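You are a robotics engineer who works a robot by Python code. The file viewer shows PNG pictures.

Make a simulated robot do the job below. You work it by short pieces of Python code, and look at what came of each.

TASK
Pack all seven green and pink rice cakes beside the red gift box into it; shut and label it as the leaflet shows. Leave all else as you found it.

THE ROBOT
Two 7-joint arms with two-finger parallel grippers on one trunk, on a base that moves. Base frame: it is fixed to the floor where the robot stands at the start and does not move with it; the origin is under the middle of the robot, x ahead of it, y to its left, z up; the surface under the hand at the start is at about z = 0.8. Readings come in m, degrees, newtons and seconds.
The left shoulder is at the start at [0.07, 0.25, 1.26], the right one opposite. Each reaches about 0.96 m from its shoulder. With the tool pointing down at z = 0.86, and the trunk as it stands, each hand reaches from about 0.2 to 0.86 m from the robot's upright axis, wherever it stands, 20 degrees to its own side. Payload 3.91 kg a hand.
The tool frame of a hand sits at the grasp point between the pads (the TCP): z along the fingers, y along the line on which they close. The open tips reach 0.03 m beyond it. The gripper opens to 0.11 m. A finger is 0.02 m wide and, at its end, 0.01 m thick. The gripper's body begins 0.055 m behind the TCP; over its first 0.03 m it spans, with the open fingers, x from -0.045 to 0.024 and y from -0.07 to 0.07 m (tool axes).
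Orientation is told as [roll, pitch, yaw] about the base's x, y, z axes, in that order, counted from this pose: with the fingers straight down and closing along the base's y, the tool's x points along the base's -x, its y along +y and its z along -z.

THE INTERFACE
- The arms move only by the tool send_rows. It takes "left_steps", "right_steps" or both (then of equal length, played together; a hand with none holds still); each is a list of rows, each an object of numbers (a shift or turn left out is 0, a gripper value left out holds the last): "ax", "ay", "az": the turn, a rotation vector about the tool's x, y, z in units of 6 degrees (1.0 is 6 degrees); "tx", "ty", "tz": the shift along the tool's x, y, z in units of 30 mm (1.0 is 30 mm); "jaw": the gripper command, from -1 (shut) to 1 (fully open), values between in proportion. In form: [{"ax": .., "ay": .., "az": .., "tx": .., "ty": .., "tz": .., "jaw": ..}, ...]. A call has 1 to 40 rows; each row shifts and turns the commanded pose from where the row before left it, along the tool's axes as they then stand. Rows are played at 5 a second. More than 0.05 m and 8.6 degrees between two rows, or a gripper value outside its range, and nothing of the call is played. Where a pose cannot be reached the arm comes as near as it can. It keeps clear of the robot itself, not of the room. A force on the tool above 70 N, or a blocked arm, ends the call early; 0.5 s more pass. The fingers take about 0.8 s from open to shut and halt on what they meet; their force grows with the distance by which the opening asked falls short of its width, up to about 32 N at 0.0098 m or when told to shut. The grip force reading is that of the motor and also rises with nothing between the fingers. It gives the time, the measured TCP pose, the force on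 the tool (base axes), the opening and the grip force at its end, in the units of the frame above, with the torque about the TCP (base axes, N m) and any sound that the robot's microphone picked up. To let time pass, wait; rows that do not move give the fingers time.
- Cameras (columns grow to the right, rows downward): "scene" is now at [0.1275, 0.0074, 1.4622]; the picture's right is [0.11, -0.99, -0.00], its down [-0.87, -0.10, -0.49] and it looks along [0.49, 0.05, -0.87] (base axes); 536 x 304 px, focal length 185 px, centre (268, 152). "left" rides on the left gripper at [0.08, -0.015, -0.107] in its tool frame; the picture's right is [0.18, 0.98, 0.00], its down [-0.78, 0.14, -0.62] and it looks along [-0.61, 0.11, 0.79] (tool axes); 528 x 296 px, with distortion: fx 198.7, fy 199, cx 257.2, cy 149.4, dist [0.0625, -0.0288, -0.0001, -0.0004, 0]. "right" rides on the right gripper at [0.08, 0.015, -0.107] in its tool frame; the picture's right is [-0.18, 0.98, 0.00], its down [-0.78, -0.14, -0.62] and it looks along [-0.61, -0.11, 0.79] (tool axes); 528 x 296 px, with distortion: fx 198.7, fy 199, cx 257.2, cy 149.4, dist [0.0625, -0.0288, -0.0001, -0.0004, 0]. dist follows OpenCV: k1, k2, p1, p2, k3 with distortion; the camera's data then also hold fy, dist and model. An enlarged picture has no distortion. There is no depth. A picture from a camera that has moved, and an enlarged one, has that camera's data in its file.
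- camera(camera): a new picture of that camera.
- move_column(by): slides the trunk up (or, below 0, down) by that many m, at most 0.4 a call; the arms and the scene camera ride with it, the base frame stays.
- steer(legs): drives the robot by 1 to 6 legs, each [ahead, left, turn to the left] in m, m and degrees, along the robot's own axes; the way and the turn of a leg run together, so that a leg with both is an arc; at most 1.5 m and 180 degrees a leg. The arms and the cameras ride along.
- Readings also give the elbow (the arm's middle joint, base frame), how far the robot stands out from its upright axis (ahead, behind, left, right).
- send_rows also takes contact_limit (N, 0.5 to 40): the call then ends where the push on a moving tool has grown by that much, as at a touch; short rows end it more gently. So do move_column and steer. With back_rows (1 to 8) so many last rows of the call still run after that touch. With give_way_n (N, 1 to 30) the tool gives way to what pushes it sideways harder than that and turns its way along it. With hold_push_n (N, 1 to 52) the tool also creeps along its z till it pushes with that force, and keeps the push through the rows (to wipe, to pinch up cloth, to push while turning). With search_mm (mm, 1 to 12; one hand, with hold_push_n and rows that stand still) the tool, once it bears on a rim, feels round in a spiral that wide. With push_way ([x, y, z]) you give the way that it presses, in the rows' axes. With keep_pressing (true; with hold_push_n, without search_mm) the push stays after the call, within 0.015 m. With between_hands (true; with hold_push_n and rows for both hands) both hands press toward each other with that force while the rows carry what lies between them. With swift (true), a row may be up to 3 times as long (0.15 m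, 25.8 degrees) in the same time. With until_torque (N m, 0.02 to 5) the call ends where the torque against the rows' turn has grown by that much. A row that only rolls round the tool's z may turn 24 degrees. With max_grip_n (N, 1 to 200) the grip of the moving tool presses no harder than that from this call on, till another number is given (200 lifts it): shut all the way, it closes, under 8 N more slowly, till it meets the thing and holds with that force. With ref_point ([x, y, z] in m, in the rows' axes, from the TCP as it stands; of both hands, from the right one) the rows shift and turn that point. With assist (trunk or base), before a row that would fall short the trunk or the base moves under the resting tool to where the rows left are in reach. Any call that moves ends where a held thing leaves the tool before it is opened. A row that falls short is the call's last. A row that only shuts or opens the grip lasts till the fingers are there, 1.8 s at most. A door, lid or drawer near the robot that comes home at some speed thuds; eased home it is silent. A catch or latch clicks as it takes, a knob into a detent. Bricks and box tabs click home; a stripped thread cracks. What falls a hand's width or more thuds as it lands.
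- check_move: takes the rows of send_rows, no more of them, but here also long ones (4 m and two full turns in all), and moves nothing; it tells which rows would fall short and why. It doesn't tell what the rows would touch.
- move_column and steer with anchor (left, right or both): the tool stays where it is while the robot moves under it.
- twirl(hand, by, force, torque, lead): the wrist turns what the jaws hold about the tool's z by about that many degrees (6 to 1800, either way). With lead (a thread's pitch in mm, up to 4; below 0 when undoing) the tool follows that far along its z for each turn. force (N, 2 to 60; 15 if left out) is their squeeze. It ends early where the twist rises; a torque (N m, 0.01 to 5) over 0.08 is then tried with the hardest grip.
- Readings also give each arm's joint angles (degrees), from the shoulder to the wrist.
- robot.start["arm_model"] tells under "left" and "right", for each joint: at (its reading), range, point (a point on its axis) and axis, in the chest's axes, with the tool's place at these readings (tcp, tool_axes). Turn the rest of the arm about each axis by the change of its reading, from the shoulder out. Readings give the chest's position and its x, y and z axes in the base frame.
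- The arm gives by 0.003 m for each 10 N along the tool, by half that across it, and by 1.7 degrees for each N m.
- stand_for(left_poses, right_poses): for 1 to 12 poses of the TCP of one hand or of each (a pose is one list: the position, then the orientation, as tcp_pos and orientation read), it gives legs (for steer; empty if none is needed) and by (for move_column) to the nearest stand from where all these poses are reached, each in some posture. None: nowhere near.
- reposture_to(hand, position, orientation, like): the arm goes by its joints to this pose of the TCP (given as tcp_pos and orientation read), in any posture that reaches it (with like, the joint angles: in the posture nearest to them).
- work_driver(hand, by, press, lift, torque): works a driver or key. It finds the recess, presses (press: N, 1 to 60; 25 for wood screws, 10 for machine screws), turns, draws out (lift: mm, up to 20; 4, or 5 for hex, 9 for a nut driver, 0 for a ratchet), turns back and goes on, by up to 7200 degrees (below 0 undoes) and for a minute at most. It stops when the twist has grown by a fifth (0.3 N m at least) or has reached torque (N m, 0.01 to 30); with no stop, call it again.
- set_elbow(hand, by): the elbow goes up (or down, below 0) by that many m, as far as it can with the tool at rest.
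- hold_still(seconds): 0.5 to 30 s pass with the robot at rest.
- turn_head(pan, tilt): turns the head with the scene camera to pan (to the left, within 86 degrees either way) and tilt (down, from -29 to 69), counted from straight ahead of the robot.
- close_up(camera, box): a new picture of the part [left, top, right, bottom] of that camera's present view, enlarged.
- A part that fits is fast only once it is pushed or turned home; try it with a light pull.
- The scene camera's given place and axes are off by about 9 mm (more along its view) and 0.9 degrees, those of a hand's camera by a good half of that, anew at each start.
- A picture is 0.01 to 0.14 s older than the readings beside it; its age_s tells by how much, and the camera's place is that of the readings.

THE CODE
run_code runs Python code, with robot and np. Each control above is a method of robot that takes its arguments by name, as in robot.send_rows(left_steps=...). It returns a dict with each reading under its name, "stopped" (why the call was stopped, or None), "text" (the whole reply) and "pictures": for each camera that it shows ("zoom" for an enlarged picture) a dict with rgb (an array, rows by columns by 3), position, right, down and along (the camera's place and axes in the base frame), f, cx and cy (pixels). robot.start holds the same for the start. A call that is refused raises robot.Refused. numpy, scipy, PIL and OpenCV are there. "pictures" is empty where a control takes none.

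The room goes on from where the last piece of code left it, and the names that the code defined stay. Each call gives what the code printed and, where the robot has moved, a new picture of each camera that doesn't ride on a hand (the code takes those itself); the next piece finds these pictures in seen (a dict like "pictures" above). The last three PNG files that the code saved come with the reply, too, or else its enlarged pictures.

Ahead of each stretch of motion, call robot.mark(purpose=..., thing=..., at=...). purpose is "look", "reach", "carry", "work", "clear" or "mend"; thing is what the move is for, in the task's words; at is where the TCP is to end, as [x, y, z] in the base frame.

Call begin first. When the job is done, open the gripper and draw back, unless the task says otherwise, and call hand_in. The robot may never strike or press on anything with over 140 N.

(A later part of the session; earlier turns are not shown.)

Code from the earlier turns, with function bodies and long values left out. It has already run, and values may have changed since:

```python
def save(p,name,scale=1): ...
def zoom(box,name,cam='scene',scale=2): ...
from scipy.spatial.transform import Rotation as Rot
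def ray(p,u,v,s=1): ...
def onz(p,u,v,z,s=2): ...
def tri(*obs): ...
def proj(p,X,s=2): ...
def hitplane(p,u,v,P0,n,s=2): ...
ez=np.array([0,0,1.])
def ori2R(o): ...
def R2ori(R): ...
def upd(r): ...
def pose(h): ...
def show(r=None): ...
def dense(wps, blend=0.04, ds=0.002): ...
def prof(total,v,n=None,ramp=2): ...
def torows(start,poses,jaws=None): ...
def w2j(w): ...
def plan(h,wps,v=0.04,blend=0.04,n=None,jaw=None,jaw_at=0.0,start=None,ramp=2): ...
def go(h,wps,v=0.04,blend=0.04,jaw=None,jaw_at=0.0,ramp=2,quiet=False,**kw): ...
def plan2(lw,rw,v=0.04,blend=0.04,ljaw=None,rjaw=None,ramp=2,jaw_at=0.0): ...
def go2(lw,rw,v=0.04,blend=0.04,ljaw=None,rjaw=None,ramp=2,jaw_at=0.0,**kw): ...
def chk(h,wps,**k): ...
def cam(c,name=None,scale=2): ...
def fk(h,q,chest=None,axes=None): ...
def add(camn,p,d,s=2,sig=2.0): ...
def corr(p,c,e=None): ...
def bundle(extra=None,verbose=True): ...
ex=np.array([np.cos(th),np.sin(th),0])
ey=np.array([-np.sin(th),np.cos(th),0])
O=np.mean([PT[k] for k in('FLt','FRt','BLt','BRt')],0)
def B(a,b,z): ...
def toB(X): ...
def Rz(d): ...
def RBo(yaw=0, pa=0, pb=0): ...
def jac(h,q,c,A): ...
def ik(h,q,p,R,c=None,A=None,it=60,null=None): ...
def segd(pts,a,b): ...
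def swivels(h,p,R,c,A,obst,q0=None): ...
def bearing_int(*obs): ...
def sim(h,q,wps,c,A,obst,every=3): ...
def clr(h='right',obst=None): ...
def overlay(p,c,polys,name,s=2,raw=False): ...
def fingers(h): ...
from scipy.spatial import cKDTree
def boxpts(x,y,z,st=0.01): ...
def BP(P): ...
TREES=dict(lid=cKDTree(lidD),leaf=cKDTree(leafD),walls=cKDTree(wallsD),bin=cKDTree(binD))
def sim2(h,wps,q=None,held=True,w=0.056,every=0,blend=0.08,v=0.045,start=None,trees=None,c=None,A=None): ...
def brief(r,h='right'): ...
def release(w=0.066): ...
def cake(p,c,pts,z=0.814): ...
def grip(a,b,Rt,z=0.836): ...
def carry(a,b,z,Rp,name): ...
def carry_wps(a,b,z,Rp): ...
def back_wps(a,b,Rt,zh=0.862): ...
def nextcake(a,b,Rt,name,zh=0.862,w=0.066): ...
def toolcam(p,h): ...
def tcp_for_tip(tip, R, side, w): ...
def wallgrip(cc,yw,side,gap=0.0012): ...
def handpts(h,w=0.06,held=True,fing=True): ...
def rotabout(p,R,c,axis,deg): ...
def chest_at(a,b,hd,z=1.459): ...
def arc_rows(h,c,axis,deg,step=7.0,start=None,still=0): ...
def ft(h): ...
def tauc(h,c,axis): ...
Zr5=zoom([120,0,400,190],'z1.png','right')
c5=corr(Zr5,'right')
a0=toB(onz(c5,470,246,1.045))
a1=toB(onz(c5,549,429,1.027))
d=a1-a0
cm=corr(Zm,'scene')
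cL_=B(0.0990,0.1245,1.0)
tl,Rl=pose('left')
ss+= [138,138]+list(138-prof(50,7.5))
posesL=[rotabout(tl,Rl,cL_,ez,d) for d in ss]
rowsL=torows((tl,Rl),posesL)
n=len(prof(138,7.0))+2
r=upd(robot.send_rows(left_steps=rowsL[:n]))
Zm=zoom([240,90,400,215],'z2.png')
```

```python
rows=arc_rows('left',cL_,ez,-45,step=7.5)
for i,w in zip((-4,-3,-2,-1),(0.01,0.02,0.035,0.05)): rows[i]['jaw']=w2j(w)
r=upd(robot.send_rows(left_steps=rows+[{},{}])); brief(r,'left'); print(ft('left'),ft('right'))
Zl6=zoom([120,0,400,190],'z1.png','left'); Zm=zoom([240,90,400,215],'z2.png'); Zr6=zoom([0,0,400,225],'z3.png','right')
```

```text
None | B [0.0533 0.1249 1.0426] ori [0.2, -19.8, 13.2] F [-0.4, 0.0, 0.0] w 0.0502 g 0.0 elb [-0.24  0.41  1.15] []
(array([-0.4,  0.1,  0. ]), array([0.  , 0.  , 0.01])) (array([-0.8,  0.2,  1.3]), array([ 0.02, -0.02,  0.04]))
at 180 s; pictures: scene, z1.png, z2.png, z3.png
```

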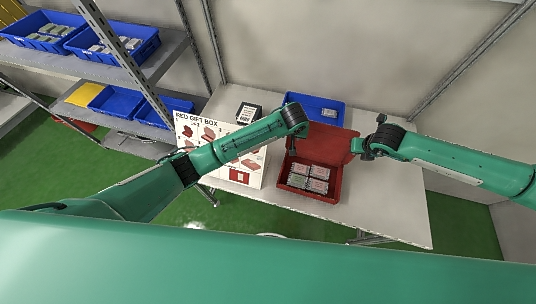

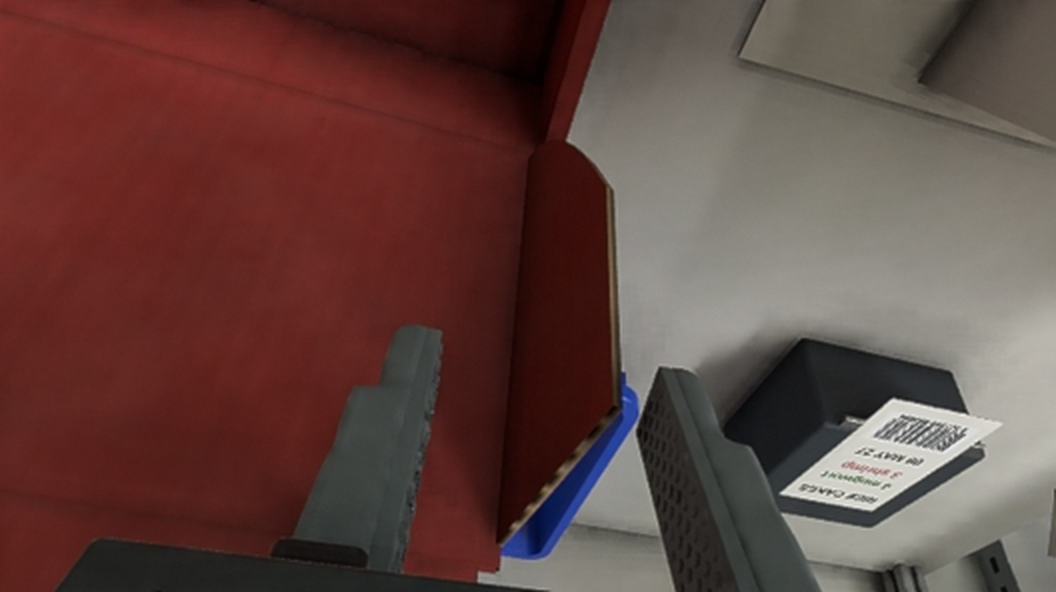

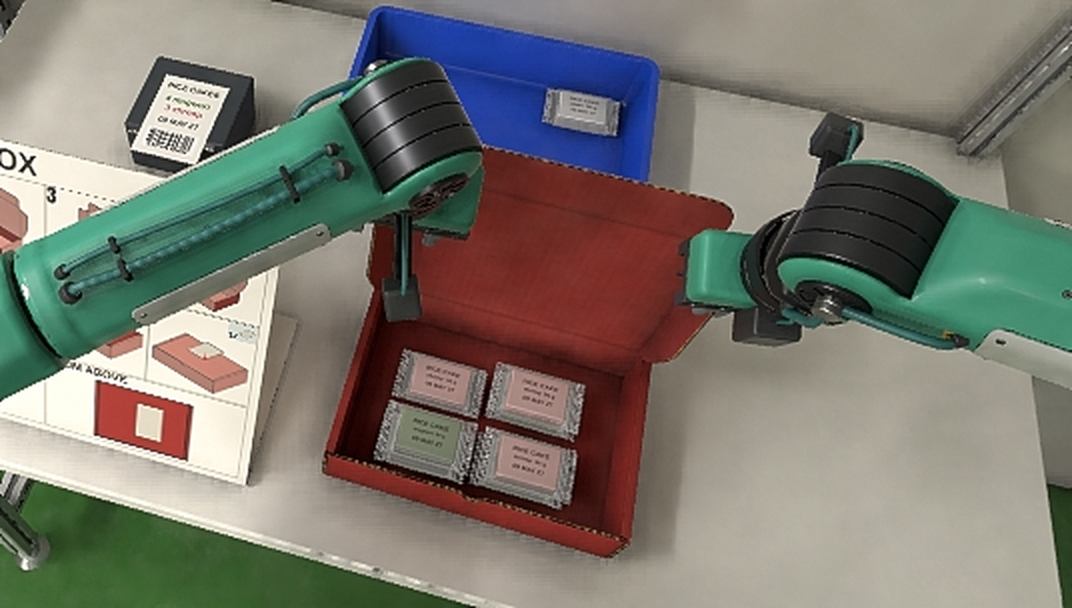

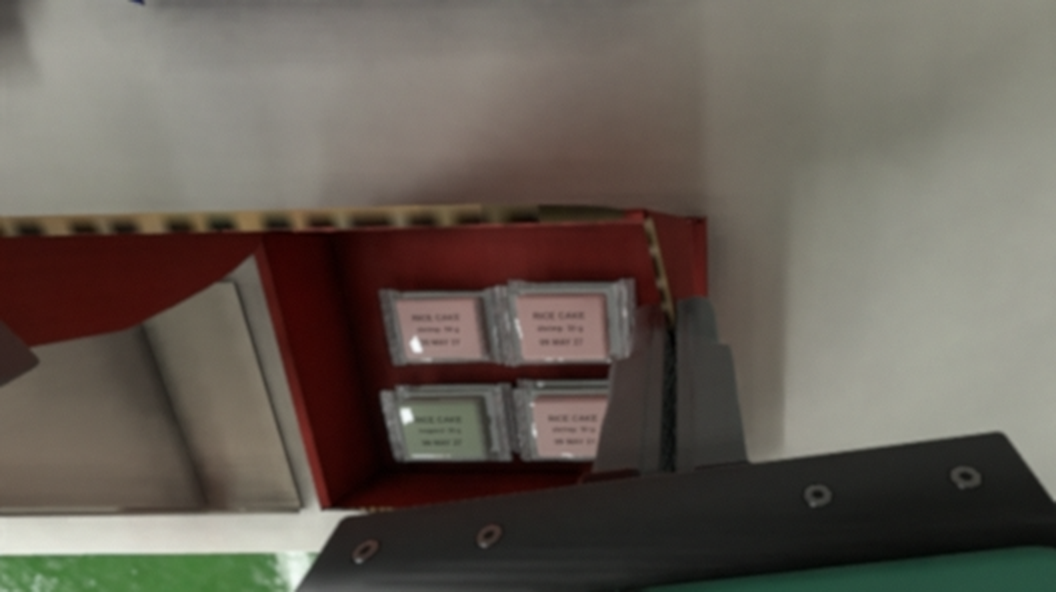

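```python
c6=corr(Zl6,'left'); a0=toB(onz(c6,503,541,1.045)); a1=toB(onz(c6,619,408,1.027)); d=a1-a0; print(a0,a1,'angle',np.degrees(np.arctan2(-d[0],d[1])),np.linalg.norm(d[:2]))
print('knee',toB(onz(c6,612,188,0.942)),'wall top inner/outer',toB(onz(c6,588,0,0.862)),toB(onz(c6,611,0,0.862)))
c7=corr(Zr6,'right'); print('flap top',toB(onz(c7,0,228,1.103)),toB(onz(c7,480,213,1.103)))
add('left',Zl6,dict(labNR=(892,398),labNL=(1004,422),labFR=(779,495),labFL=(872,511),dspBotR=(803,339),stBR=(738,59)),sig=2.5)
HA,HZ=0.0990,0.862
def lidframe(theta):
    # theta: opening angle (90 upright, 0 shut); returns hinge point, s direction, inward normal
    t=np.radians(theta); return B(HA,0,HZ),-ex*np.cos(t)+ez*np.sin(t),-ex*np.sin(t)-ez*np.cos(t)
def flap_pose(theta,phi,b=-0.02,yaw=-90,gam=15,rt=0.026):
    h,s,n=lidframe(theta); cr=h+s*0.190+ey*b
    R0_=RBo(yaw,gam,0); tip0=np.array([0,0,rt])
    Q=Rot.from_rotvec(-ey*np.radians(phi+90-theta)).as_matrix()
    R=Q@R0_; return cr+Q@tip0-0.03*R[:,2],R
for th_,ph_ in((90,0),(100,60),(113,135)):
    p,R=flap_pose(th_,ph_); print(toB(p),toB(p-0.19*R[:,2]),R[:,2]@np.array([ex,ey,ez]).T)
t,R=pose('right'); pf,Rf=flap_pose(90,0)
w1=[(t-R[:,2]*0.05,R),(B(0.06,-0.10,1.16),RBo(-135,15,0)),(pf-Rf[:,2]*0.04,Rf),(pf,Rf)]
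q=sim2('right',w1,held=False,w=0.03,blend=0.03,every=3)
w2=[flap_pose(90+23*min(1,ph/135)**1.5,ph) for ph in range(9,136,9)]
q2=sim2('right',w2,q=q,held=False,w=0.003,blend=0,start=(pf,Rf),every=3,trees=dict(leaf=TREES['leaf'],walls=TREES['walls']))
```

```text
[0.0918 0.1223 1.045 ] [0.0536 0.1399 1.027 ] angle 65.30212296354955 0.042041754231324856
knee [0.056  0.1408 0.942 ] wall top inner/outer [0.0406 0.1284 0.862 ] [0.0387 0.1361 0.862 ]
flap top [ 0.0969 -0.0397  1.103 ] [ 0.0956 -0.1141  1.103 ]
[ 0.099  -0.0278  1.107 ] [ 0.099  -0.0769  1.2905] [-0.      0.2588 -0.9659]
[ 0.0899 -0.0278  1.0845] [-0.0507 -0.0769  1.2024] [ 0.7399  0.2588 -0.6209]
[ 0.1223 -0.0278  1.0163] [-0.0479 -0.0769  0.9476] [0.8956 0.2588 0.3618]
    [ 0.05 -0.14  1.06] [  54.   60.  -83.  116. -136.   68.   68.] e0.000 elb [-0.17 -0.47  1.33]
    [ 0.04 -0.13  1.11] [  60.   63.  -81.  119. -122.   68.   51.] e0.000 elb [-0.16 -0.48  1.36]
    [ 0.06 -0.11  1.15] [  66.   60.  -80.  113. -102.   71.   23.] e0.000 elb [-0.14 -0.47  1.37]
    [ 0.07 -0.08  1.16] [ 68.  55. -80. 107. -97.  73.   0.] e0.000 elb [-0.12 -0.44  1.37]
    [ 0.09 -0.05  1.15] [ 69.  50. -81. 102. -97.  73. -21.] e0.000 elb [-0.1  -0.42  1.36]
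    [ 0.1  -0.03  1.11] [  67.   46.  -83.   98. -100.   70.  -29.] e0.000 elb [-0.09 -0.39  1.34]
16 rows, len 0.24 travel 104 err 0.000 qmin [  54.   46.  -83.   98. -136.   68.  -29.] qmax [ 69.  63. -79. 120. -96.  73.  68.]
   {'lid': (0.013, [0.1, -0.03, 1.12]), 'leaf': (0.225, [0.1, -0.03, 1.11]), 'walls': (0.165, [0.05, -0.14, 1.06]), 'bin': (0.228, [0.05, -0.14, 1.06]), 'arm': (0.132, [0.05, -0.14, 1.06])}
    [ 0.1  -0.03  1.11] [  67.   47.  -83.  100. -103.   68.  -28.] e0.000 elb [-0.09 -0.4   1.34]
    [ 0.08 -0.03  1.1 ] [  64.   51.  -86.  112. -130.   61.  -14.] e0.000 elb [-0.11 -0.42  1.34]
    [ 0.08 -0.03  1.09] [  44.   50.  -72.  118. -164.   61.  -10.] e0.004 elb [-0.16 -0.43  1.26]
    [ 0.08 -0.03  1.07] [  -7.  -23.   12.  114. -164.   42. -124.] e0.001 elb [-0.45 -0.03  1.09]
    [ 0.1  -0.03  1.05] [  -9.   -2.   -3.  100. -141.    2. -132.] e0.000 elb [-0.45 -0.16  1.06]
    [ 0.12 -0.03  1.02] [   1.   14.  -23.   81. -143.  -36. -120.] e0.000 elb [-0.36 -0.25  1.06]
    [ 0.12 -0.03  1.02] [   2.   14.  -24.   78. -144.  -40. -119.] e0.000 elb [-0.35 -0.25  1.07]
17 rows, len 0.12 travel 273 err 0.021 qmin [ -10.  -23.  -87.   78. -164.  -40. -132.] qmax [  67.   52.   14.  118. -103.   68.   -4.]
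   {'leaf': (0.163, [0.11, -0.03, 1.03]), 'walls': (0.037, [0.12, -0.03, 1.02]), 'arm': (0.237, [0.12, -0.03, 1.02])}
at 180 s; pictures: none, as the robot has not moved
```

```python
def lid_cloud(theta,phiw=70,phif=0,st=0.006):
    h,s,n=lidframe(theta); P=[]
    for sv in np.arange(0,0.191,st):
        for b in np.linspace(-.130,.124,43): P.append(h+s*sv+ey*b)
    for sg,bc in((-1,-.130),(1,.124)):
        for sv in np.arange(0.004,0.184,st):
            wm=np.interp(sv,[.004,.017,.037,.08,.165,.184],[.009,.023,.034,.05,.05,0])
            for w in np.linspace(0,wm,9): P.append(h+s*sv+ey*(bc+sg*w*np.cos(np.radians(phiw)))+n*w*np.sin(np.radians(phiw)))
    if phif is not None:
      for r_ in np.linspace(0,.051,9):
        for b in np.linspace(-.126,.120,42): P.append(h+s*(0.19+r_*np.cos(np.radians(phif)))+n*r_*np.sin(np.radians(phif))+ey*b)
    return np.array(P)
def TT(theta,phiw=70,phif=0): return dict(lid=cKDTree(lid_cloud(theta,phiw,phif)),leaf=TREES['leaf'],walls=TREES['walls'])
tl,Rl=pose('left'); pf,Rf=flap_pose(90,0,b=-0.015,gam=-8)
wl=[(tl-Rl[:,2]*0.05,Rl),(B(0.06,0.07,1.165),RBo(-45,-8,-8)),(pf-Rf[:,2]*0.045,Rf)]
ql=sim2('left',wl+[(pf,Rf)],held=False,w=0.035,blend=0.03,every=3,trees=TT(90))
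fp=lambda ph:flap_pose(90+22*min(1,ph/135)**1.5,ph,b=-0.015,gam=-8)
w2=[fp(ph) for ph in range(9,136,9)]
q2=sim2('left',w2,q=ql,held=False,w=0.003,blend=0,start=(pf,Rf),every=2,trees=TT(112,70,None))
t,R=pose('right'); Rs=RBo(-225)
wr=[(t-R[:,2]*0.045,R),(B(0.07,-0.225,1.09),Rs)]
qr=sim2('right',wr,held=False,w=0.04,blend=0.03,every=2,trees=TT(90))
```

```text
[0.05 0.12 1.06] [ 40.   8. -61.  93.  23. -93.  54.] e0.000 elb [-0.24  0.4   1.16]
    [0.04 0.11 1.11] [ 45.   7. -60.  96.  31. -98.  44.] e0.000 elb [-0.22  0.41  1.18]
    [0.05 0.08 1.15] [ 51.   5. -61.  92.  43. -99.  24.] e0.000 elb [-0.18  0.4   1.21]
    [0.07 0.05 1.16] [ 57.   2. -63.  84.  51. -98.   4.] e0.000 elb [-0.16  0.37  1.24]
    [0.09 0.02 1.16] [ 61.  -4. -66.  73.  57. -95. -19.] e0.000 elb [-0.14  0.34  1.27]
    [ 0.1  -0.01  1.12] [ 62.  -9. -69.  63.  58. -91. -36.] e0.000 elb [-0.13  0.3   1.28]
    [ 0.1  -0.01  1.11] [ 61.  -9. -70.  61.  58. -89. -37.] e0.000 elb [-0.14  0.3   1.27]
17 rows, len 0.27 travel 99 err 0.000 qmin [ 40.  -9. -70.  61.  23. -99. -37.] qmax [ 63.   8. -60.  97.  59. -89.  55.]
   {'lid': (0.003, [0.05, 0.12, 1.06]), 'leaf': (0.051, [0.05, 0.12, 1.06]), 'walls': (0.164, [0.05, 0.12, 1.06]), 'arm': (0.126, [0.05, 0.12, 1.06])}
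    [ 0.1  -0.01  1.11] [ 61.  -8. -71.  64.  56. -88. -35.] e0.000 elb [-0.14  0.31  1.27]
    [ 0.09 -0.01  1.11] [ 59.  -4. -75.  75.  46. -83. -28.] e0.000 elb [-0.15  0.34  1.25]
    [ 0.08 -0.01  1.1 ] [ 57.  -1. -81.  84.  31. -77. -20.] e0.000 elb [-0.16  0.36  1.24]
    [ 0.08 -0.01  1.09] [ 55.   1. -86.  89.  12. -73. -12.] e0.000 elb [-0.17  0.37  1.23]
    [ 0.08 -0.01  1.08] [ 52.   2. -92.  88.  -8. -69.  -3.] e0.000 elb [-0.18  0.37  1.21]
    [ 0.08 -0.01  1.06] [ 49.   1. -96.  83. -29. -67.   8.] e0.000 elb [-0.19  0.36  1.19]
    [ 0.09 -0.01  1.04] [  46.   -1. -101.   72.  -49.  -68.   21.] e0.000 elb [-0.2   0.34  1.18]
    [ 0.11 -0.01  1.03] [  44.   -8. -105.   53.  -66.  -72.   37.] e0.000 elb [-0.21  0.3   1.17]
    [ 0.12 -0.01  1.02] [  43.  -13. -108.   39.  -73.  -76.   47.] e0.000 elb [-0.22  0.26  1.17]
17 rows, len 0.12 travel 143 err 0.000 qmin [  43.  -13. -108.   39.  -73.  -88.  -35.] qmax [ 61.   2. -71.  89.  56. -67.  47.]
   {'lid': (0.01, [0.12, -0.01, 1.02]), 'leaf': (0.102, [0.1, -0.01, 1.04]), 'walls': (0.03, [0.12, -0.01, 1.02]), 'arm': (0.097, [0.12, -0.01, 1.02])}
    [ 0.05 -0.14  1.06] [  54.   60.  -83.  116. -136.   68.   68.] e0.000 elb [-0.17 -0.47  1.33]
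    [ 0.04 -0.15  1.09] [  56.   62.  -81.  119. -131.   72.   72.] e0.000 elb [-0.17 -0.48  1.34]
    [ 0.05 -0.17  1.09] [  56.   63.  -79.  115. -124.   74.   79.] e0.000 elb [-0.17 -0.48  1.35]
    [ 0.06 -0.19  1.09] [  56.   64.  -77.  111. -118.   77.   85.] e0.000 elb [-0.18 -0.49  1.35]
    [ 0.07 -0.21  1.09] [  56.   64.  -75.  107. -111.   78.   92.] e0.000 elb [-0.18 -0.49  1.35]
    [ 0.07 -0.22  1.09] [  56.   64.  -74.  104. -107.   79.   95.] e0.000 elb [-0.18 -0.49  1.35]
11 rows, len 0.13 travel 32 err 0.000 qmin [  54.   60.  -83.  104. -136.   68.   68.] qmax [  56.   64.  -74.  119. -107.   79.   95.]
   {'lid': (0.009, [0.05, -0.14, 1.06]), 'leaf': (0.294, [0.05, -0.14, 1.06]), 'walls': (0.165, [0.05, -0.14, 1.06]), 'arm': (0.129, [0.05, -0.14, 1.06])}
at 180 s; pictures: none, as the robot has not moved
```

```python
robot.mark(purpose='reach',thing='tuck flap of the lid',at=pf.round(3).tolist())
r=upd(robot.send_rows(right_steps=[dict(jaw=w2j(0.04))]))
t,R=pose('right'); wr=[(t-R[:,2]*0.045,R),(B(0.07,-0.225,1.09),Rs)]
r=go2(wl,wr,v=0.035,blend=0.03,ljaw=0.04,rjaw=0.06,jaw_at=0.4)
Zl7=zoom([120,0,400,190],'z1.png','left'); Zm=zoom([240,90,400,215],'z2.png'); R9=cam('right','r9.png')
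```

```text
stopped: None
left [0.6246, -0.0187, 1.1549] [0.1, -8.1, -79.6] F [-0.6, -0.3, -0.1] open 0.0403 g 0.0 elb [0.3396, 0.2521, 1.2838] q [63.0, -7.5, -67.1, 67.1, 58.9, -94.2, -34.4]
right [0.6353, -0.2434, 1.0898] [0.1, -0.2, 145.5] F [1.0, 0.5, -0.9] open 0.0599 g 0.0 elb [0.4365, -0.5503, 1.3579] q [55.5, 64.8, -73.1, 105.2, -107.6, 79.6, 95.3]
  | left joints allow a turn about the tool's z of: [140.0, -170.0]
  | right joints allow a turn about the tool's z of: [80.0, -270.0]
  | robot x, y, heading: [0.0097, -0.0641, 20.9]
at 185 s; pictures: scene, z1.png, z2.png, r9.png
```

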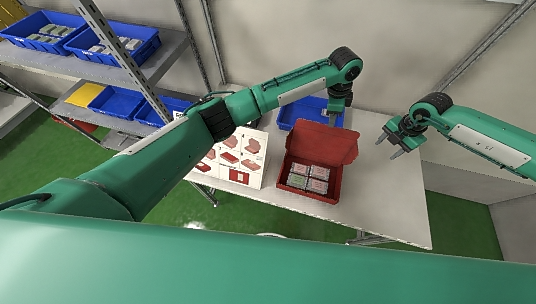

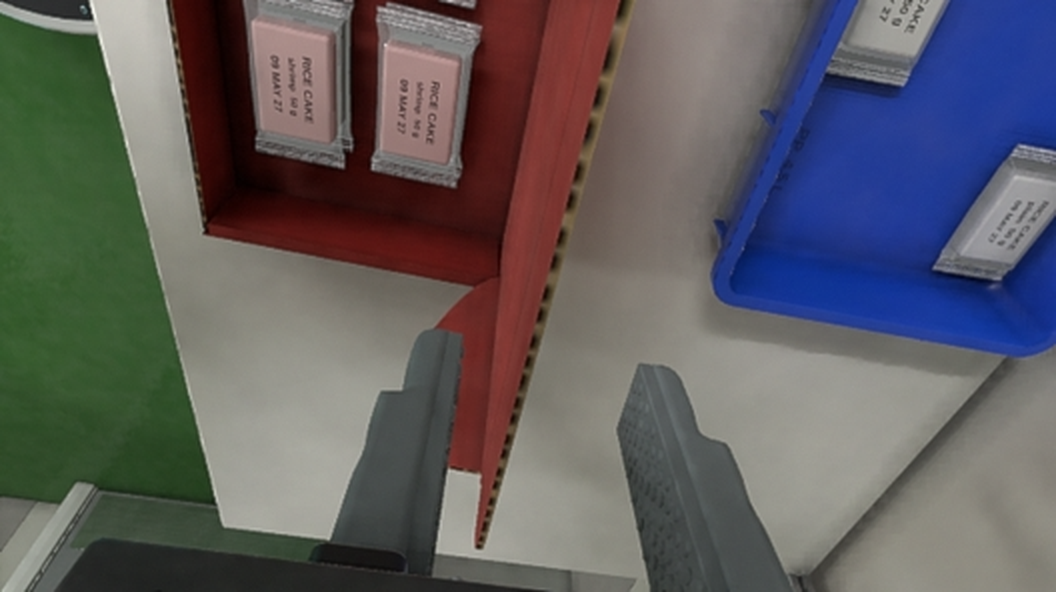

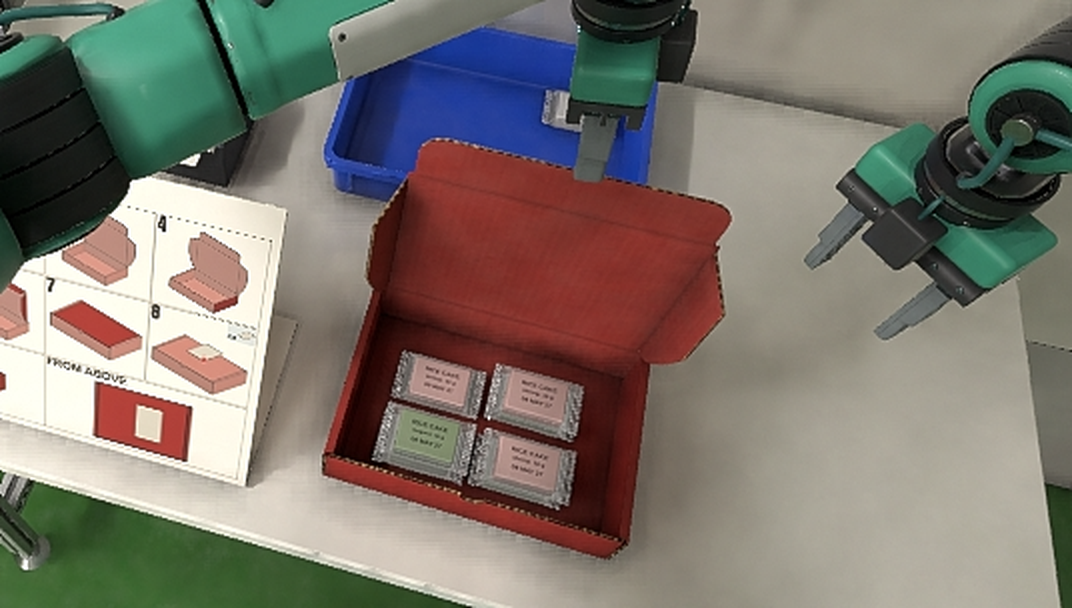

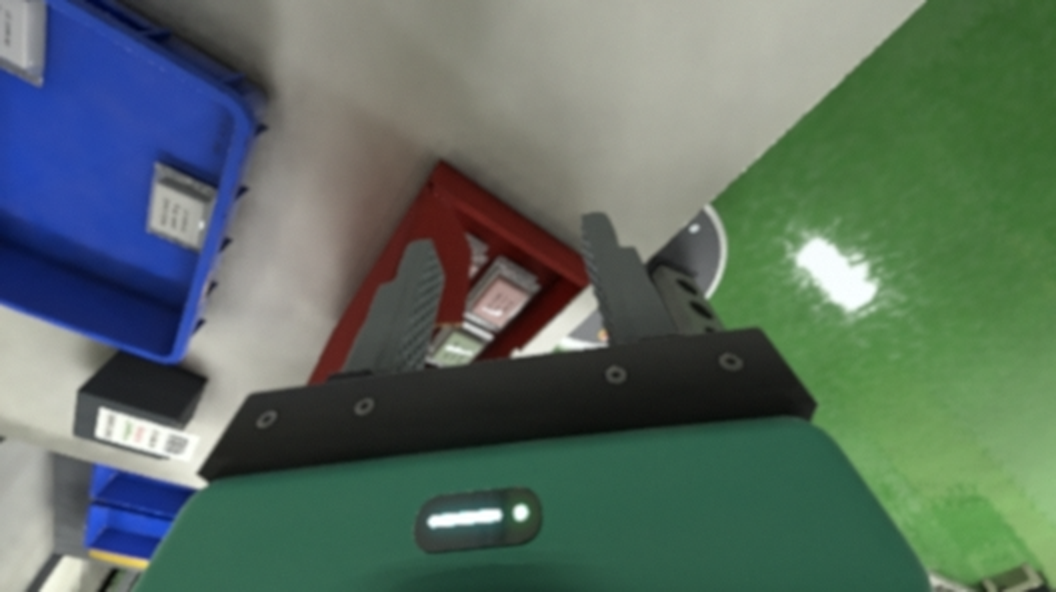

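```python
c8=corr(Zl7,'left'); e0,e1=toB(onz(c8,620,20,1.103)),toB(onz(c8,485,525,1.103)); print(e0,e1)
atop=float(np.interp(-0.015,[e1[1],e0[1]],[e1[0],e0[0]])); print('a top',atop)
assert abs(atop-0.099)<0.006
r=go('left',[(pf,Rf)],v=0.02,jaw=0.02,jaw_at=0.5,quiet=True); brief(r,'left')
r=upd(robot.send_rows(left_steps=[dict(jaw=-1)],max_grip_n=20)); brief(r,'left'); print(ft('left'))
robot.mark(purpose='work',thing='tuck flap of the lid',at=fp(135)[0].round(3).tolist())
off=pose('left')[0]-pf; print('off',toB(O+off))
poses=[fp(ph) for ph in prof(135,6.3)]
r=upd(robot.send_rows(left_steps=torows(pose('left'),poses)+[{},{},{}])); brief(r,'left'); print(ft('left'))
h_,s_,n_=lidframe(112); print('tau crease',tauc('left',h_+s_*0.19,ey))
Zl8=zoom([60,0,460,225],'z1.png','left'); Zm=zoom([240,90,400,215],'z2.png'); R9=cam('right','r9.png')
```

```text
[0.0978 0.0629 1.103 ] [ 0.0936 -0.0944  1.103 ]
a top 0.09572676929313989
None | B [ 0.0998 -0.0142  1.1065] ori [-0.2, -8.0, -79.6] F [0.0, 0.1, 0.5] w 0.0217 g 0.0 elb [-0.14  0.3   1.27] []
None | B [ 0.0991 -0.0138  1.1078] ori [-0.1, -8.0, -79.8] F [0.2, -0.3, 0.5] w 0.0019 g 32.5 elb [-0.14  0.3   1.27] []
(array([ 0.1, -0.3,  0.5]), array([ 0.11,  0.05, -0.34]))
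off [ 0.0001 -0.003   0.0001]
None | B [ 0.1177 -0.0119  1.0225] ori [114.1, 3.5, -87.2] F [0.1, 3.9, 15.9] w 0.0023 g 20.2 elb [-0.22  0.26  1.17] []
(array([ 0.8,  3.8, 15.9]), array([ 0.04, -0.64, -0.15]))
tau crease 0.18445236439307738
at 193 s; pictures: scene, z1.png, z2.png, r9.png
```

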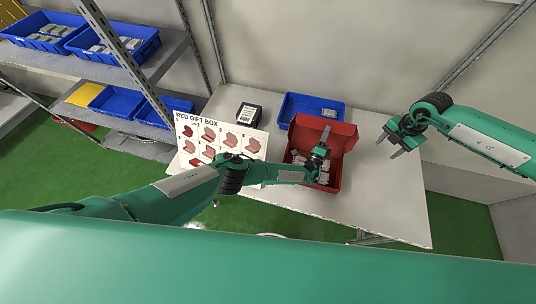

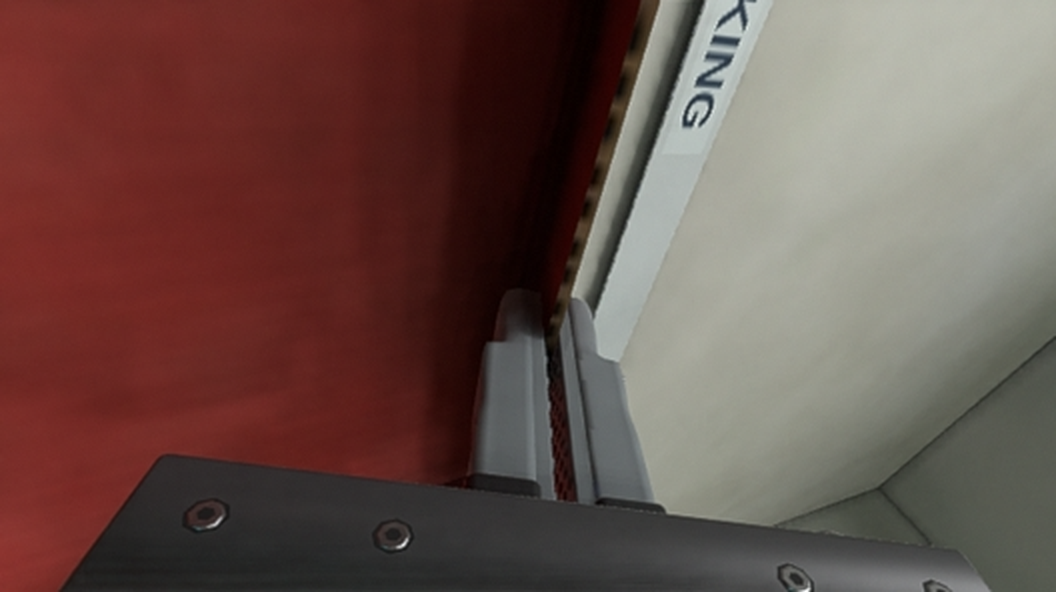

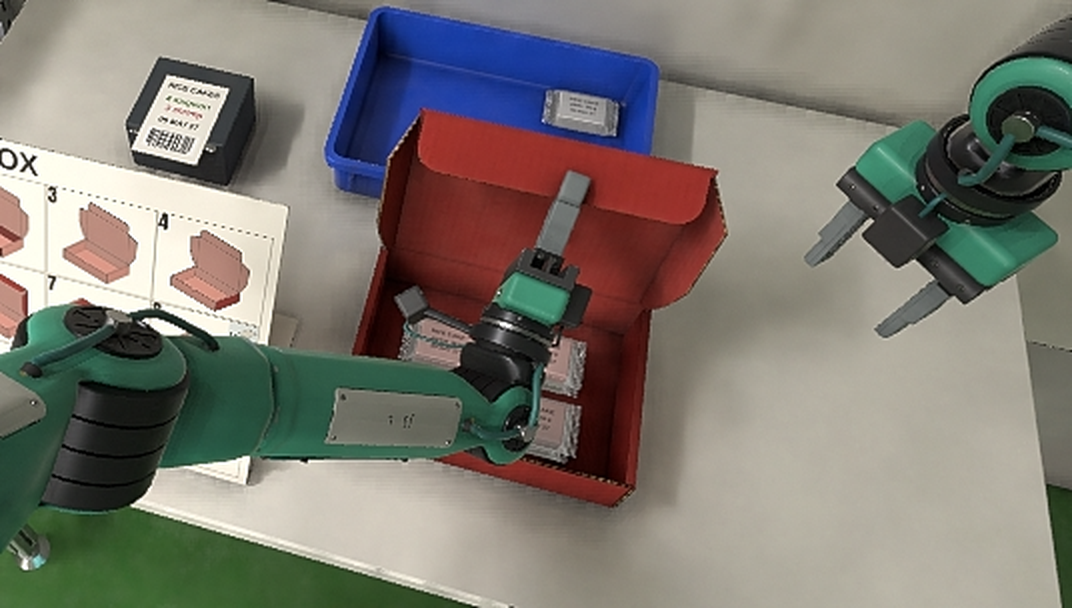

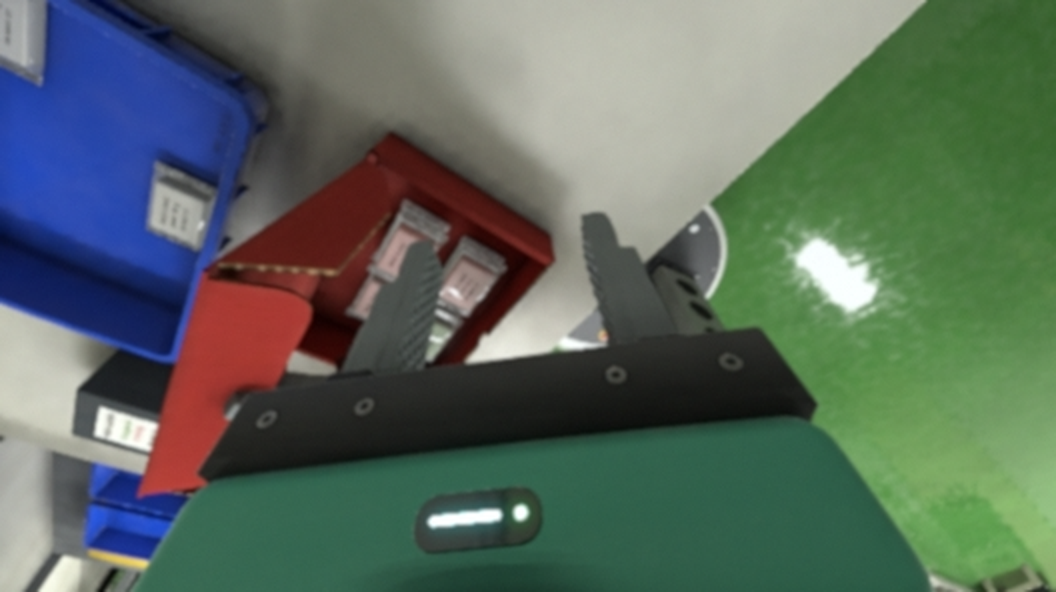

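```python
cm=corr(Zm,'scene'); c9=corr(R9,'right')
print('FRt',toB(onz(cm,635,486,0.862)),toB(onz(c9,553,261,0.862)),'FRb',toB(onz(cm,615,506,0.802)))
print('BRt',toB(onz(cm,651,306,0.862)),toB(onz(c9,372,157,0.862)),'BRb',toB(onz(c9,390,132,0.802)))
X,e=tri((cm,718,169,2),(c9,205,275,2)); print('cR',toB(X),e)
X2,e=tri((cm,421,109,2),(c9,139,495,2)); print('cL',toB(X2),e)
X3,e=tri((cm,727,228,2),(c9,339,273,2)); print('wR',toB(X3),e)
print('left wall',toB(onz(cm,354,355,0.862)),toB(onz(cm,385,255,0.862)))
t,R=pose('left'); print('tips',toB(t+0.03*R[:,2]),'tool z',R[:,2]@np.array([ex,ey,ez]).T)
```

```text
FRt [-0.0447 -0.1369  0.862 ] [-0.0442 -0.1376  0.862 ] FRb [-0.0449 -0.1378  0.802 ]
BRt [ 0.1497 -0.1359  0.862 ] [ 0.1476 -0.1319  0.862 ] BRb [ 0.1479 -0.1358  0.802 ]
cR [ 0.1734 -0.1245  1.0497] [0.0009 0.0009]
cL [0.1744 0.13   1.0475] [0.0005 0.0005]
wR [ 0.1262 -0.1423  1.0312] [0.0034 0.0034]
left wall [0.0144 0.1396 0.862 ] [0.1363 0.136  0.862 ]
tips [ 0.1448 -0.0163  1.0347] tool z [ 0.9015 -0.1454  0.4076]
at 193 s; pictures: none, as the robot has not moved
```

```python
HA=0.148; DB=0.005
t0,R0_=pose('left'); h_,s_,n_=lidframe(98); cr0=h_+s_*0.189
def fpose2(theta,phi,dr=0.0):
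    h,s,n=lidframe(theta); cr=h+s*(0.189+dr)
    Q=Rot.from_rotvec(-ey*np.radians((phi-theta)-(122-98))).as_matrix()
    return cr+Q@(t0-cr0),Q@R0_
u=prof(1.0,0.16)
poses=[fpose2(98+20*x,122+16*x,0.002*x) for x in u]
r=upd(robot.send_rows(left_steps=torows(pose('left'),poses)+[{},{},{}])); brief(r,'left'); print(ft('left'))
h_,s_,n_=lidframe(118); print('tau crease',tauc('left',h_+s_*0.189,ey))
Zm=zoom([240,90,400,215],'z2.png'); R9=cam('right','r9.png')
```

```text
None | B [ 0.142  -0.01    1.0183] ori [113.3, 3.1, -87.1] F [0.9, 4.7, 17.7] w 0.0024 g 20.3 elb [-0.22  0.24  1.17] []
(array([ 1.7,  4.5, 17.7]), array([ 0.11, -0.74, -0.25]))
tau crease 0.9170967779715484
at 194 s; pictures: scene, z2.png, r9.png
```

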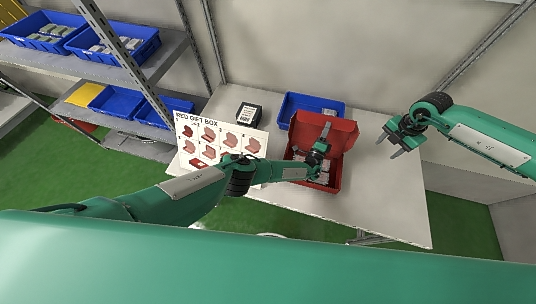

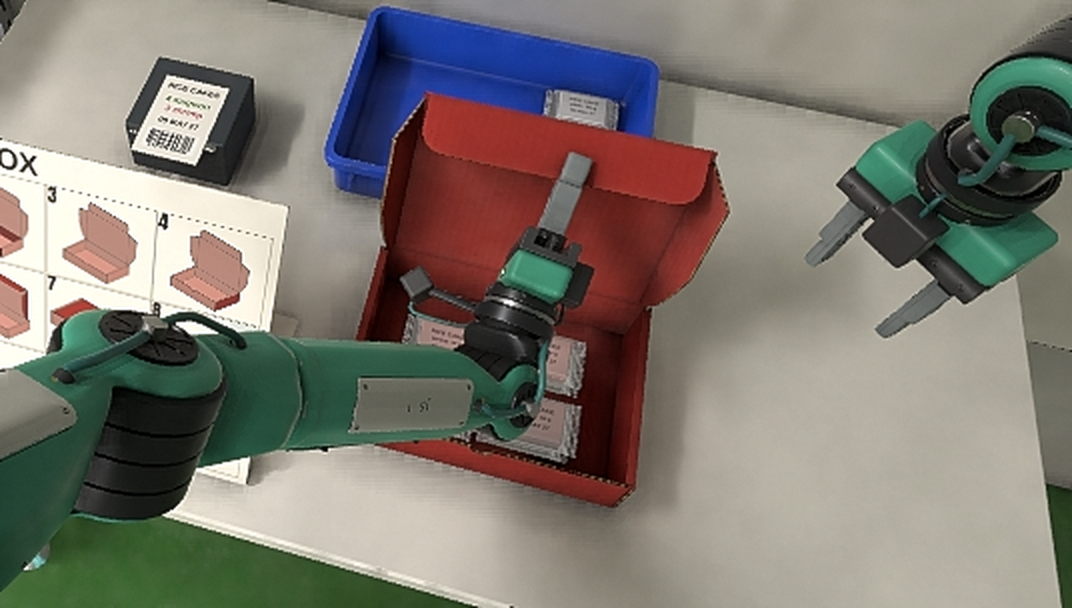

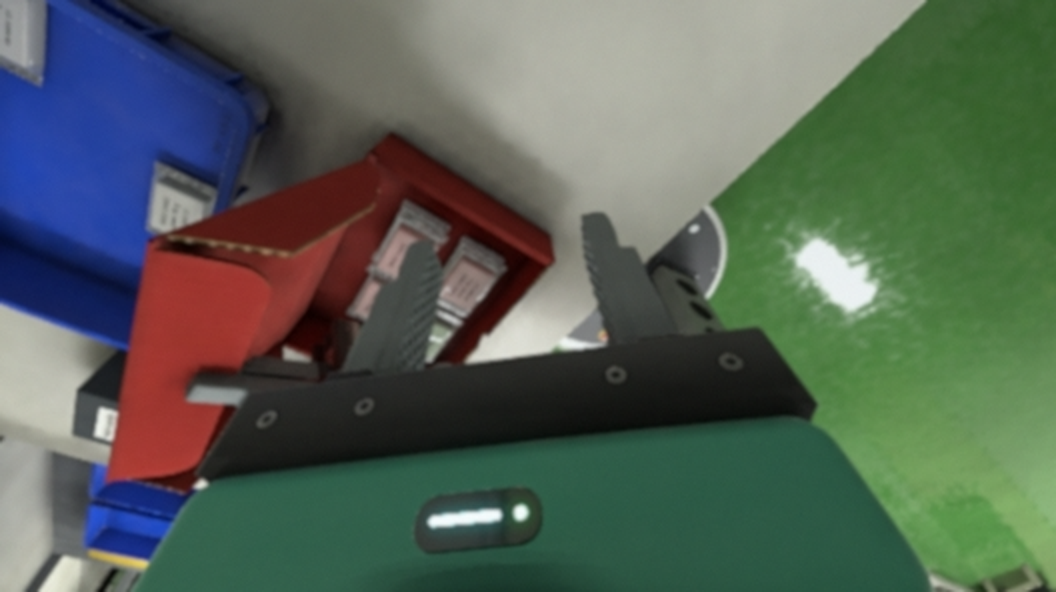

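```python
print(r['text']); print('target',toB(poses[-1][0]),R2ori(poses[-1][1]))
cm=corr(Zm,'scene'); c9=corr(R9,'right')
X,e=tri((cm,716,150,2),(c9,152,240,2)); print('cR',toB(X),e)
X2,e=tri((cm,428,92,2),(c9,104,483,2)); print('cL',toB(X2),e)
```

```text
time_s: 194.2
left_tcp_pos: [0.6694, -0.0197, 1.0183]
left_orientation: [113.3, 3.1, -87.1]
left_ft_force: [0.9, 4.7, 17.7]
left_torque: [0.24, -0.71, -0.25]
left_opening: 0.0024
left_grasp_force: 20.3
left_joint angles: [43.4, -16.0, -108.0, 32.1, -73.7, -73.9, 50.5]
left_elbow: [0.2687, 0.1641, 1.1731]
left hand out of reach, approached as far as the arm can: row 4 (row 4: the arm would meet the robot's body; short by 0.006 m and 0.0 degrees)
right_tcp_pos: [0.6363, -0.2431, 1.091]
right_orientation: [0.1, -0.2, 145.5]
right_ft_force: [0.1, -0.3, 0.9]
right_torque: [0.01, 0.0, 0.02]
right_opening: 0.0599
right_grasp_force: 0.0
right_joint angles: [55.7, 64.7, -73.1, 105.0, -107.5, 79.8, 95.1]
right_elbow: [0.4387, -0.55, 1.354]
left joints allow a turn about the tool's z of: [100.0, -120.0]
trunk travel left (down, up): [-0.891, 0.049]
robot x, y, heading: [0.0097, -0.0641, 20.9]
stands out: [0.667, 0.29, 0.321, 0.684]
chest position: [0.0146, -0.0679, 1.456]
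chest axes: [[0.9344, 0.3561, -0.0022], [-0.3561, 0.9344, 0.0014], [0.0025, -0.0005, 1.0]]
head pan, tilt: [6.3, 60.3]
target [ 0.1794 -0.0119  1.008 ] [110.1299   2.963  -87.4239]
cR [ 0.1994 -0.1246  1.0428] [0.0017 0.0017]
cL [0.1986 0.128  1.0453] [0.001 0.001]
at 194 s; pictures: none, as the robot has not moved
```

```python
t0,R0_=pose('left'); cr0=B(0.199,0,1.044); pitch0=113.3
def fpose3(a,z,pitch):
    Q=Rot.from_rotvec(-ey*np.radians(pitch-pitch0)).as_matrix(); return B(a,0,z)+Q@(t0-cr0),Q@R0_
robot.mark(purpose='mend',thing='red gift box, back to its place',at=fpose3(0.055,1.05,88)[0].round(3).tolist())
r=go('left',[fpose3(0.175,1.0505,104),fpose3(0.148,1.0535,96),fpose3(0.10,1.0535,90)],v=0.014,blend=0.01,quiet=True); brief(r,'left')
r=upd(robot.hold_still(seconds=0.5)); print(ft('left'))
Zm=zoom([240,90,400,215],'z2.png'); R9=cam('right','r9.png')
```

```text
None | B [ 0.0369 -0.0108  1.0486] ori [88.0, -0.2, -87.3] F [1.3, 0.2, 0.4] w 0.002 g 19.6 elb [-0.22  0.36  1.16] []
(array([ 0.7,  0.2, -1. ]), array([-0.01,  0.1 ,  0.01]))
at 198 s; pictures: scene, z2.png, r9.png
```

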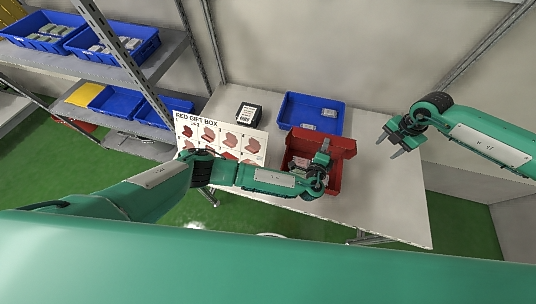

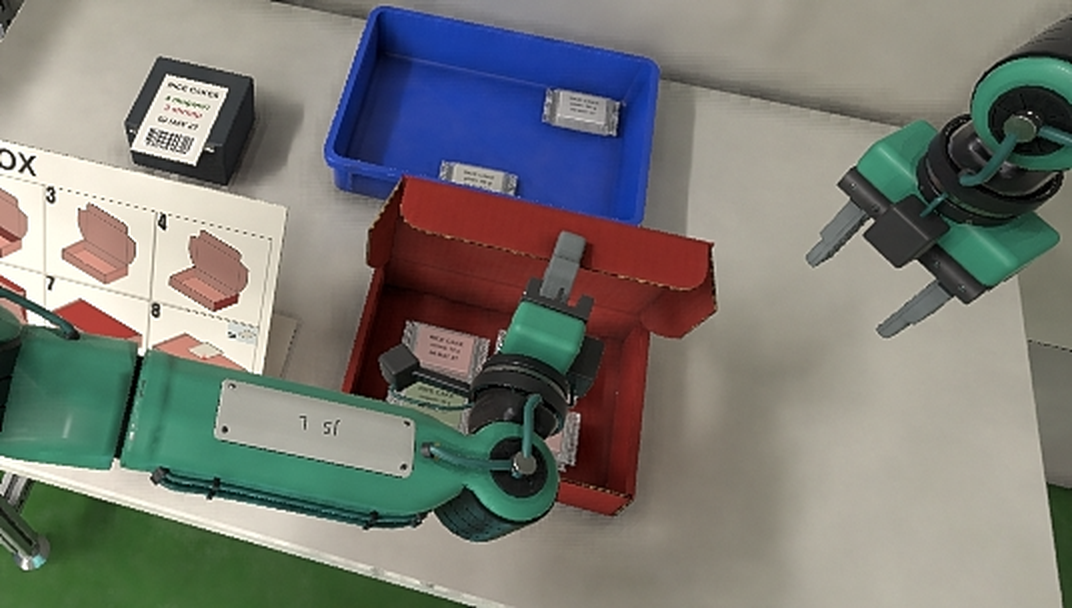

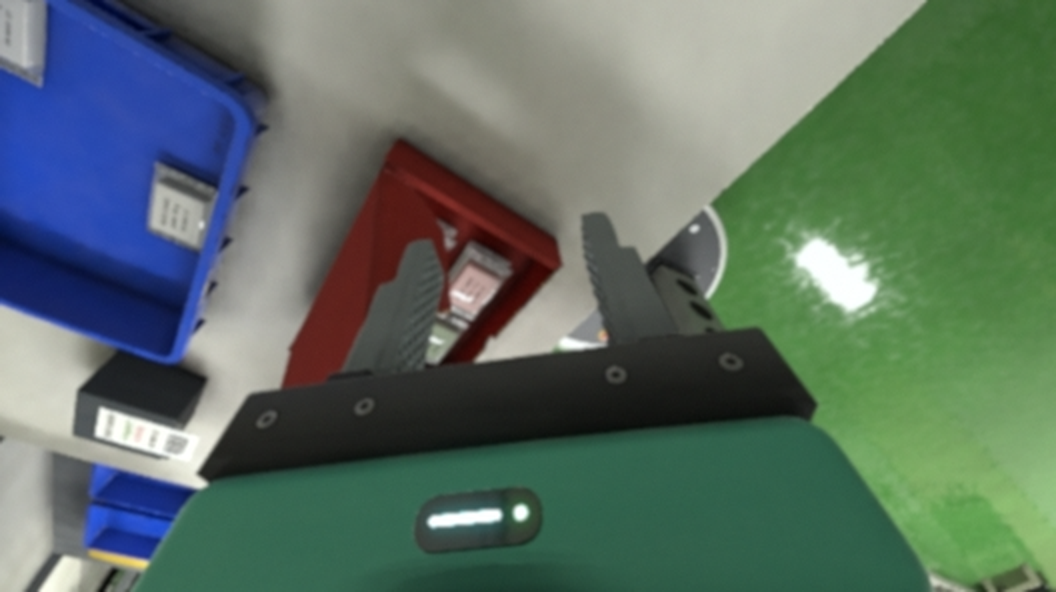

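```python
c9=corr(R9,'right'); print('FRt',toB(onz(c9,561,267,0.862)),'BRb',toB(onz(c9,398,139,0.802)))
t,R=pose('left')
r=go('left',[(t-ex*0.041+ez*0.001,R)],v=0.011,quiet=True); brief(r,'left')
R9=cam('right','r9.png'); Zm=zoom([240,90,400,215],'z2.png')
```

```text
FRt [-0.0561 -0.138   0.862 ] BRb [ 0.1382 -0.1358  0.802 ]
None | B [-0.0026 -0.0104  1.0508] ori [88.2, -0.3, -87.4] F [0.2, -0.5, 0.9] w 0.002 g 19.5 elb [-0.23  0.37  1.15] []
at 199 s; pictures: scene, r9.png, z2.png
```

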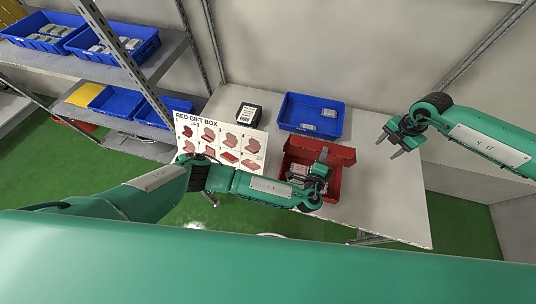

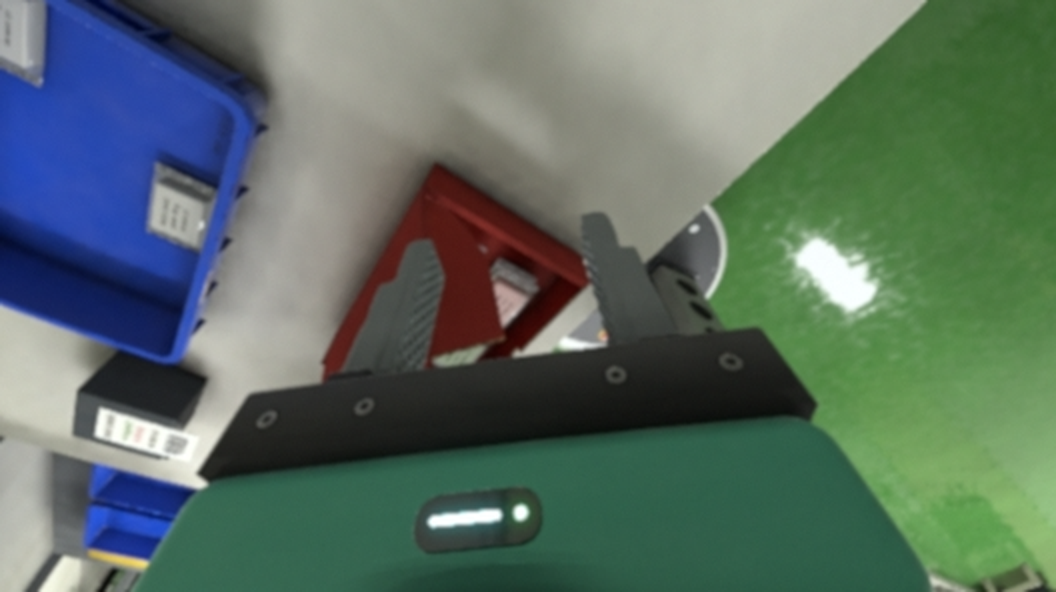

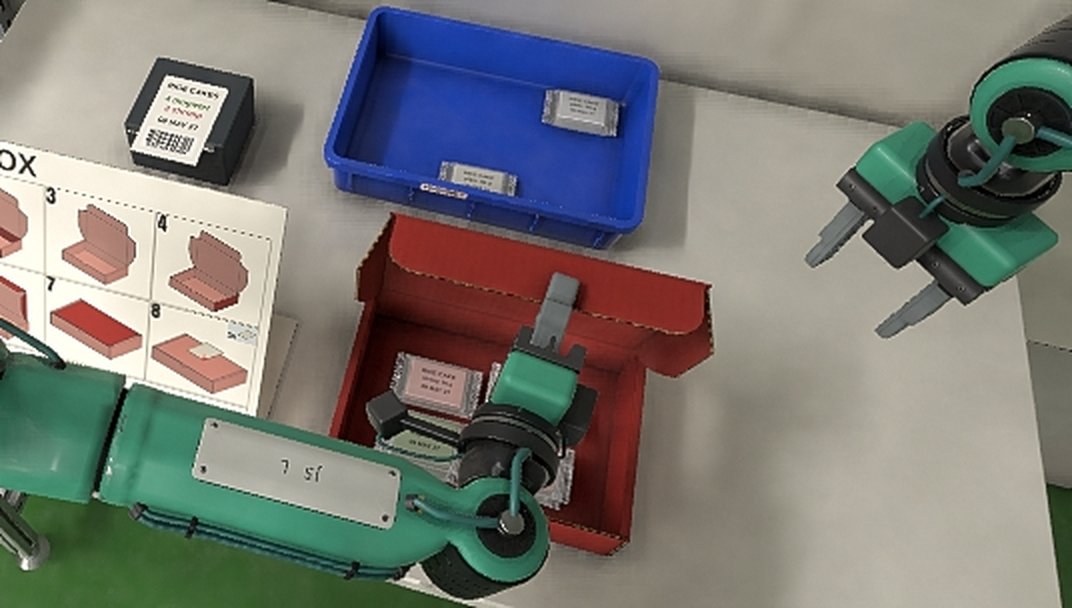

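```python
robot.mark(purpose='clear',thing='tuck flap of the lid',at=(pose('left')[0]-ez*0.003).round(3).tolist())
t,R=pose('left'); rows=torows((t,R),[(t-ez*0.003,R)])+[dict(jaw=w2j(w)) for w in(0.012,0.028,0.044)]+[{},{}]
r=upd(robot.send_rows(left_steps=rows)); brief(r,'left'); print(ft('left'))
R10=zoom([130,60,340,200],'r9.png','right'); Zm=zoom([240,90,400,215],'z2.png'); Zl9=zoom([60,0,460,225],'z1.png','left')
```

```text
None | B [-0.0033 -0.0114  1.0466] ori [88.3, -0.3, -87.4] F [-0.5, -0.5, -0.5] w 0.0442 g 0.1 elb [-0.24  0.37  1.15] []
(array([-0.6, -0.4, -0.5]), array([ 0.01, -0.01, -0.01]))
at 201 s; pictures: scene, r9.png, z2.png, z1.png
```

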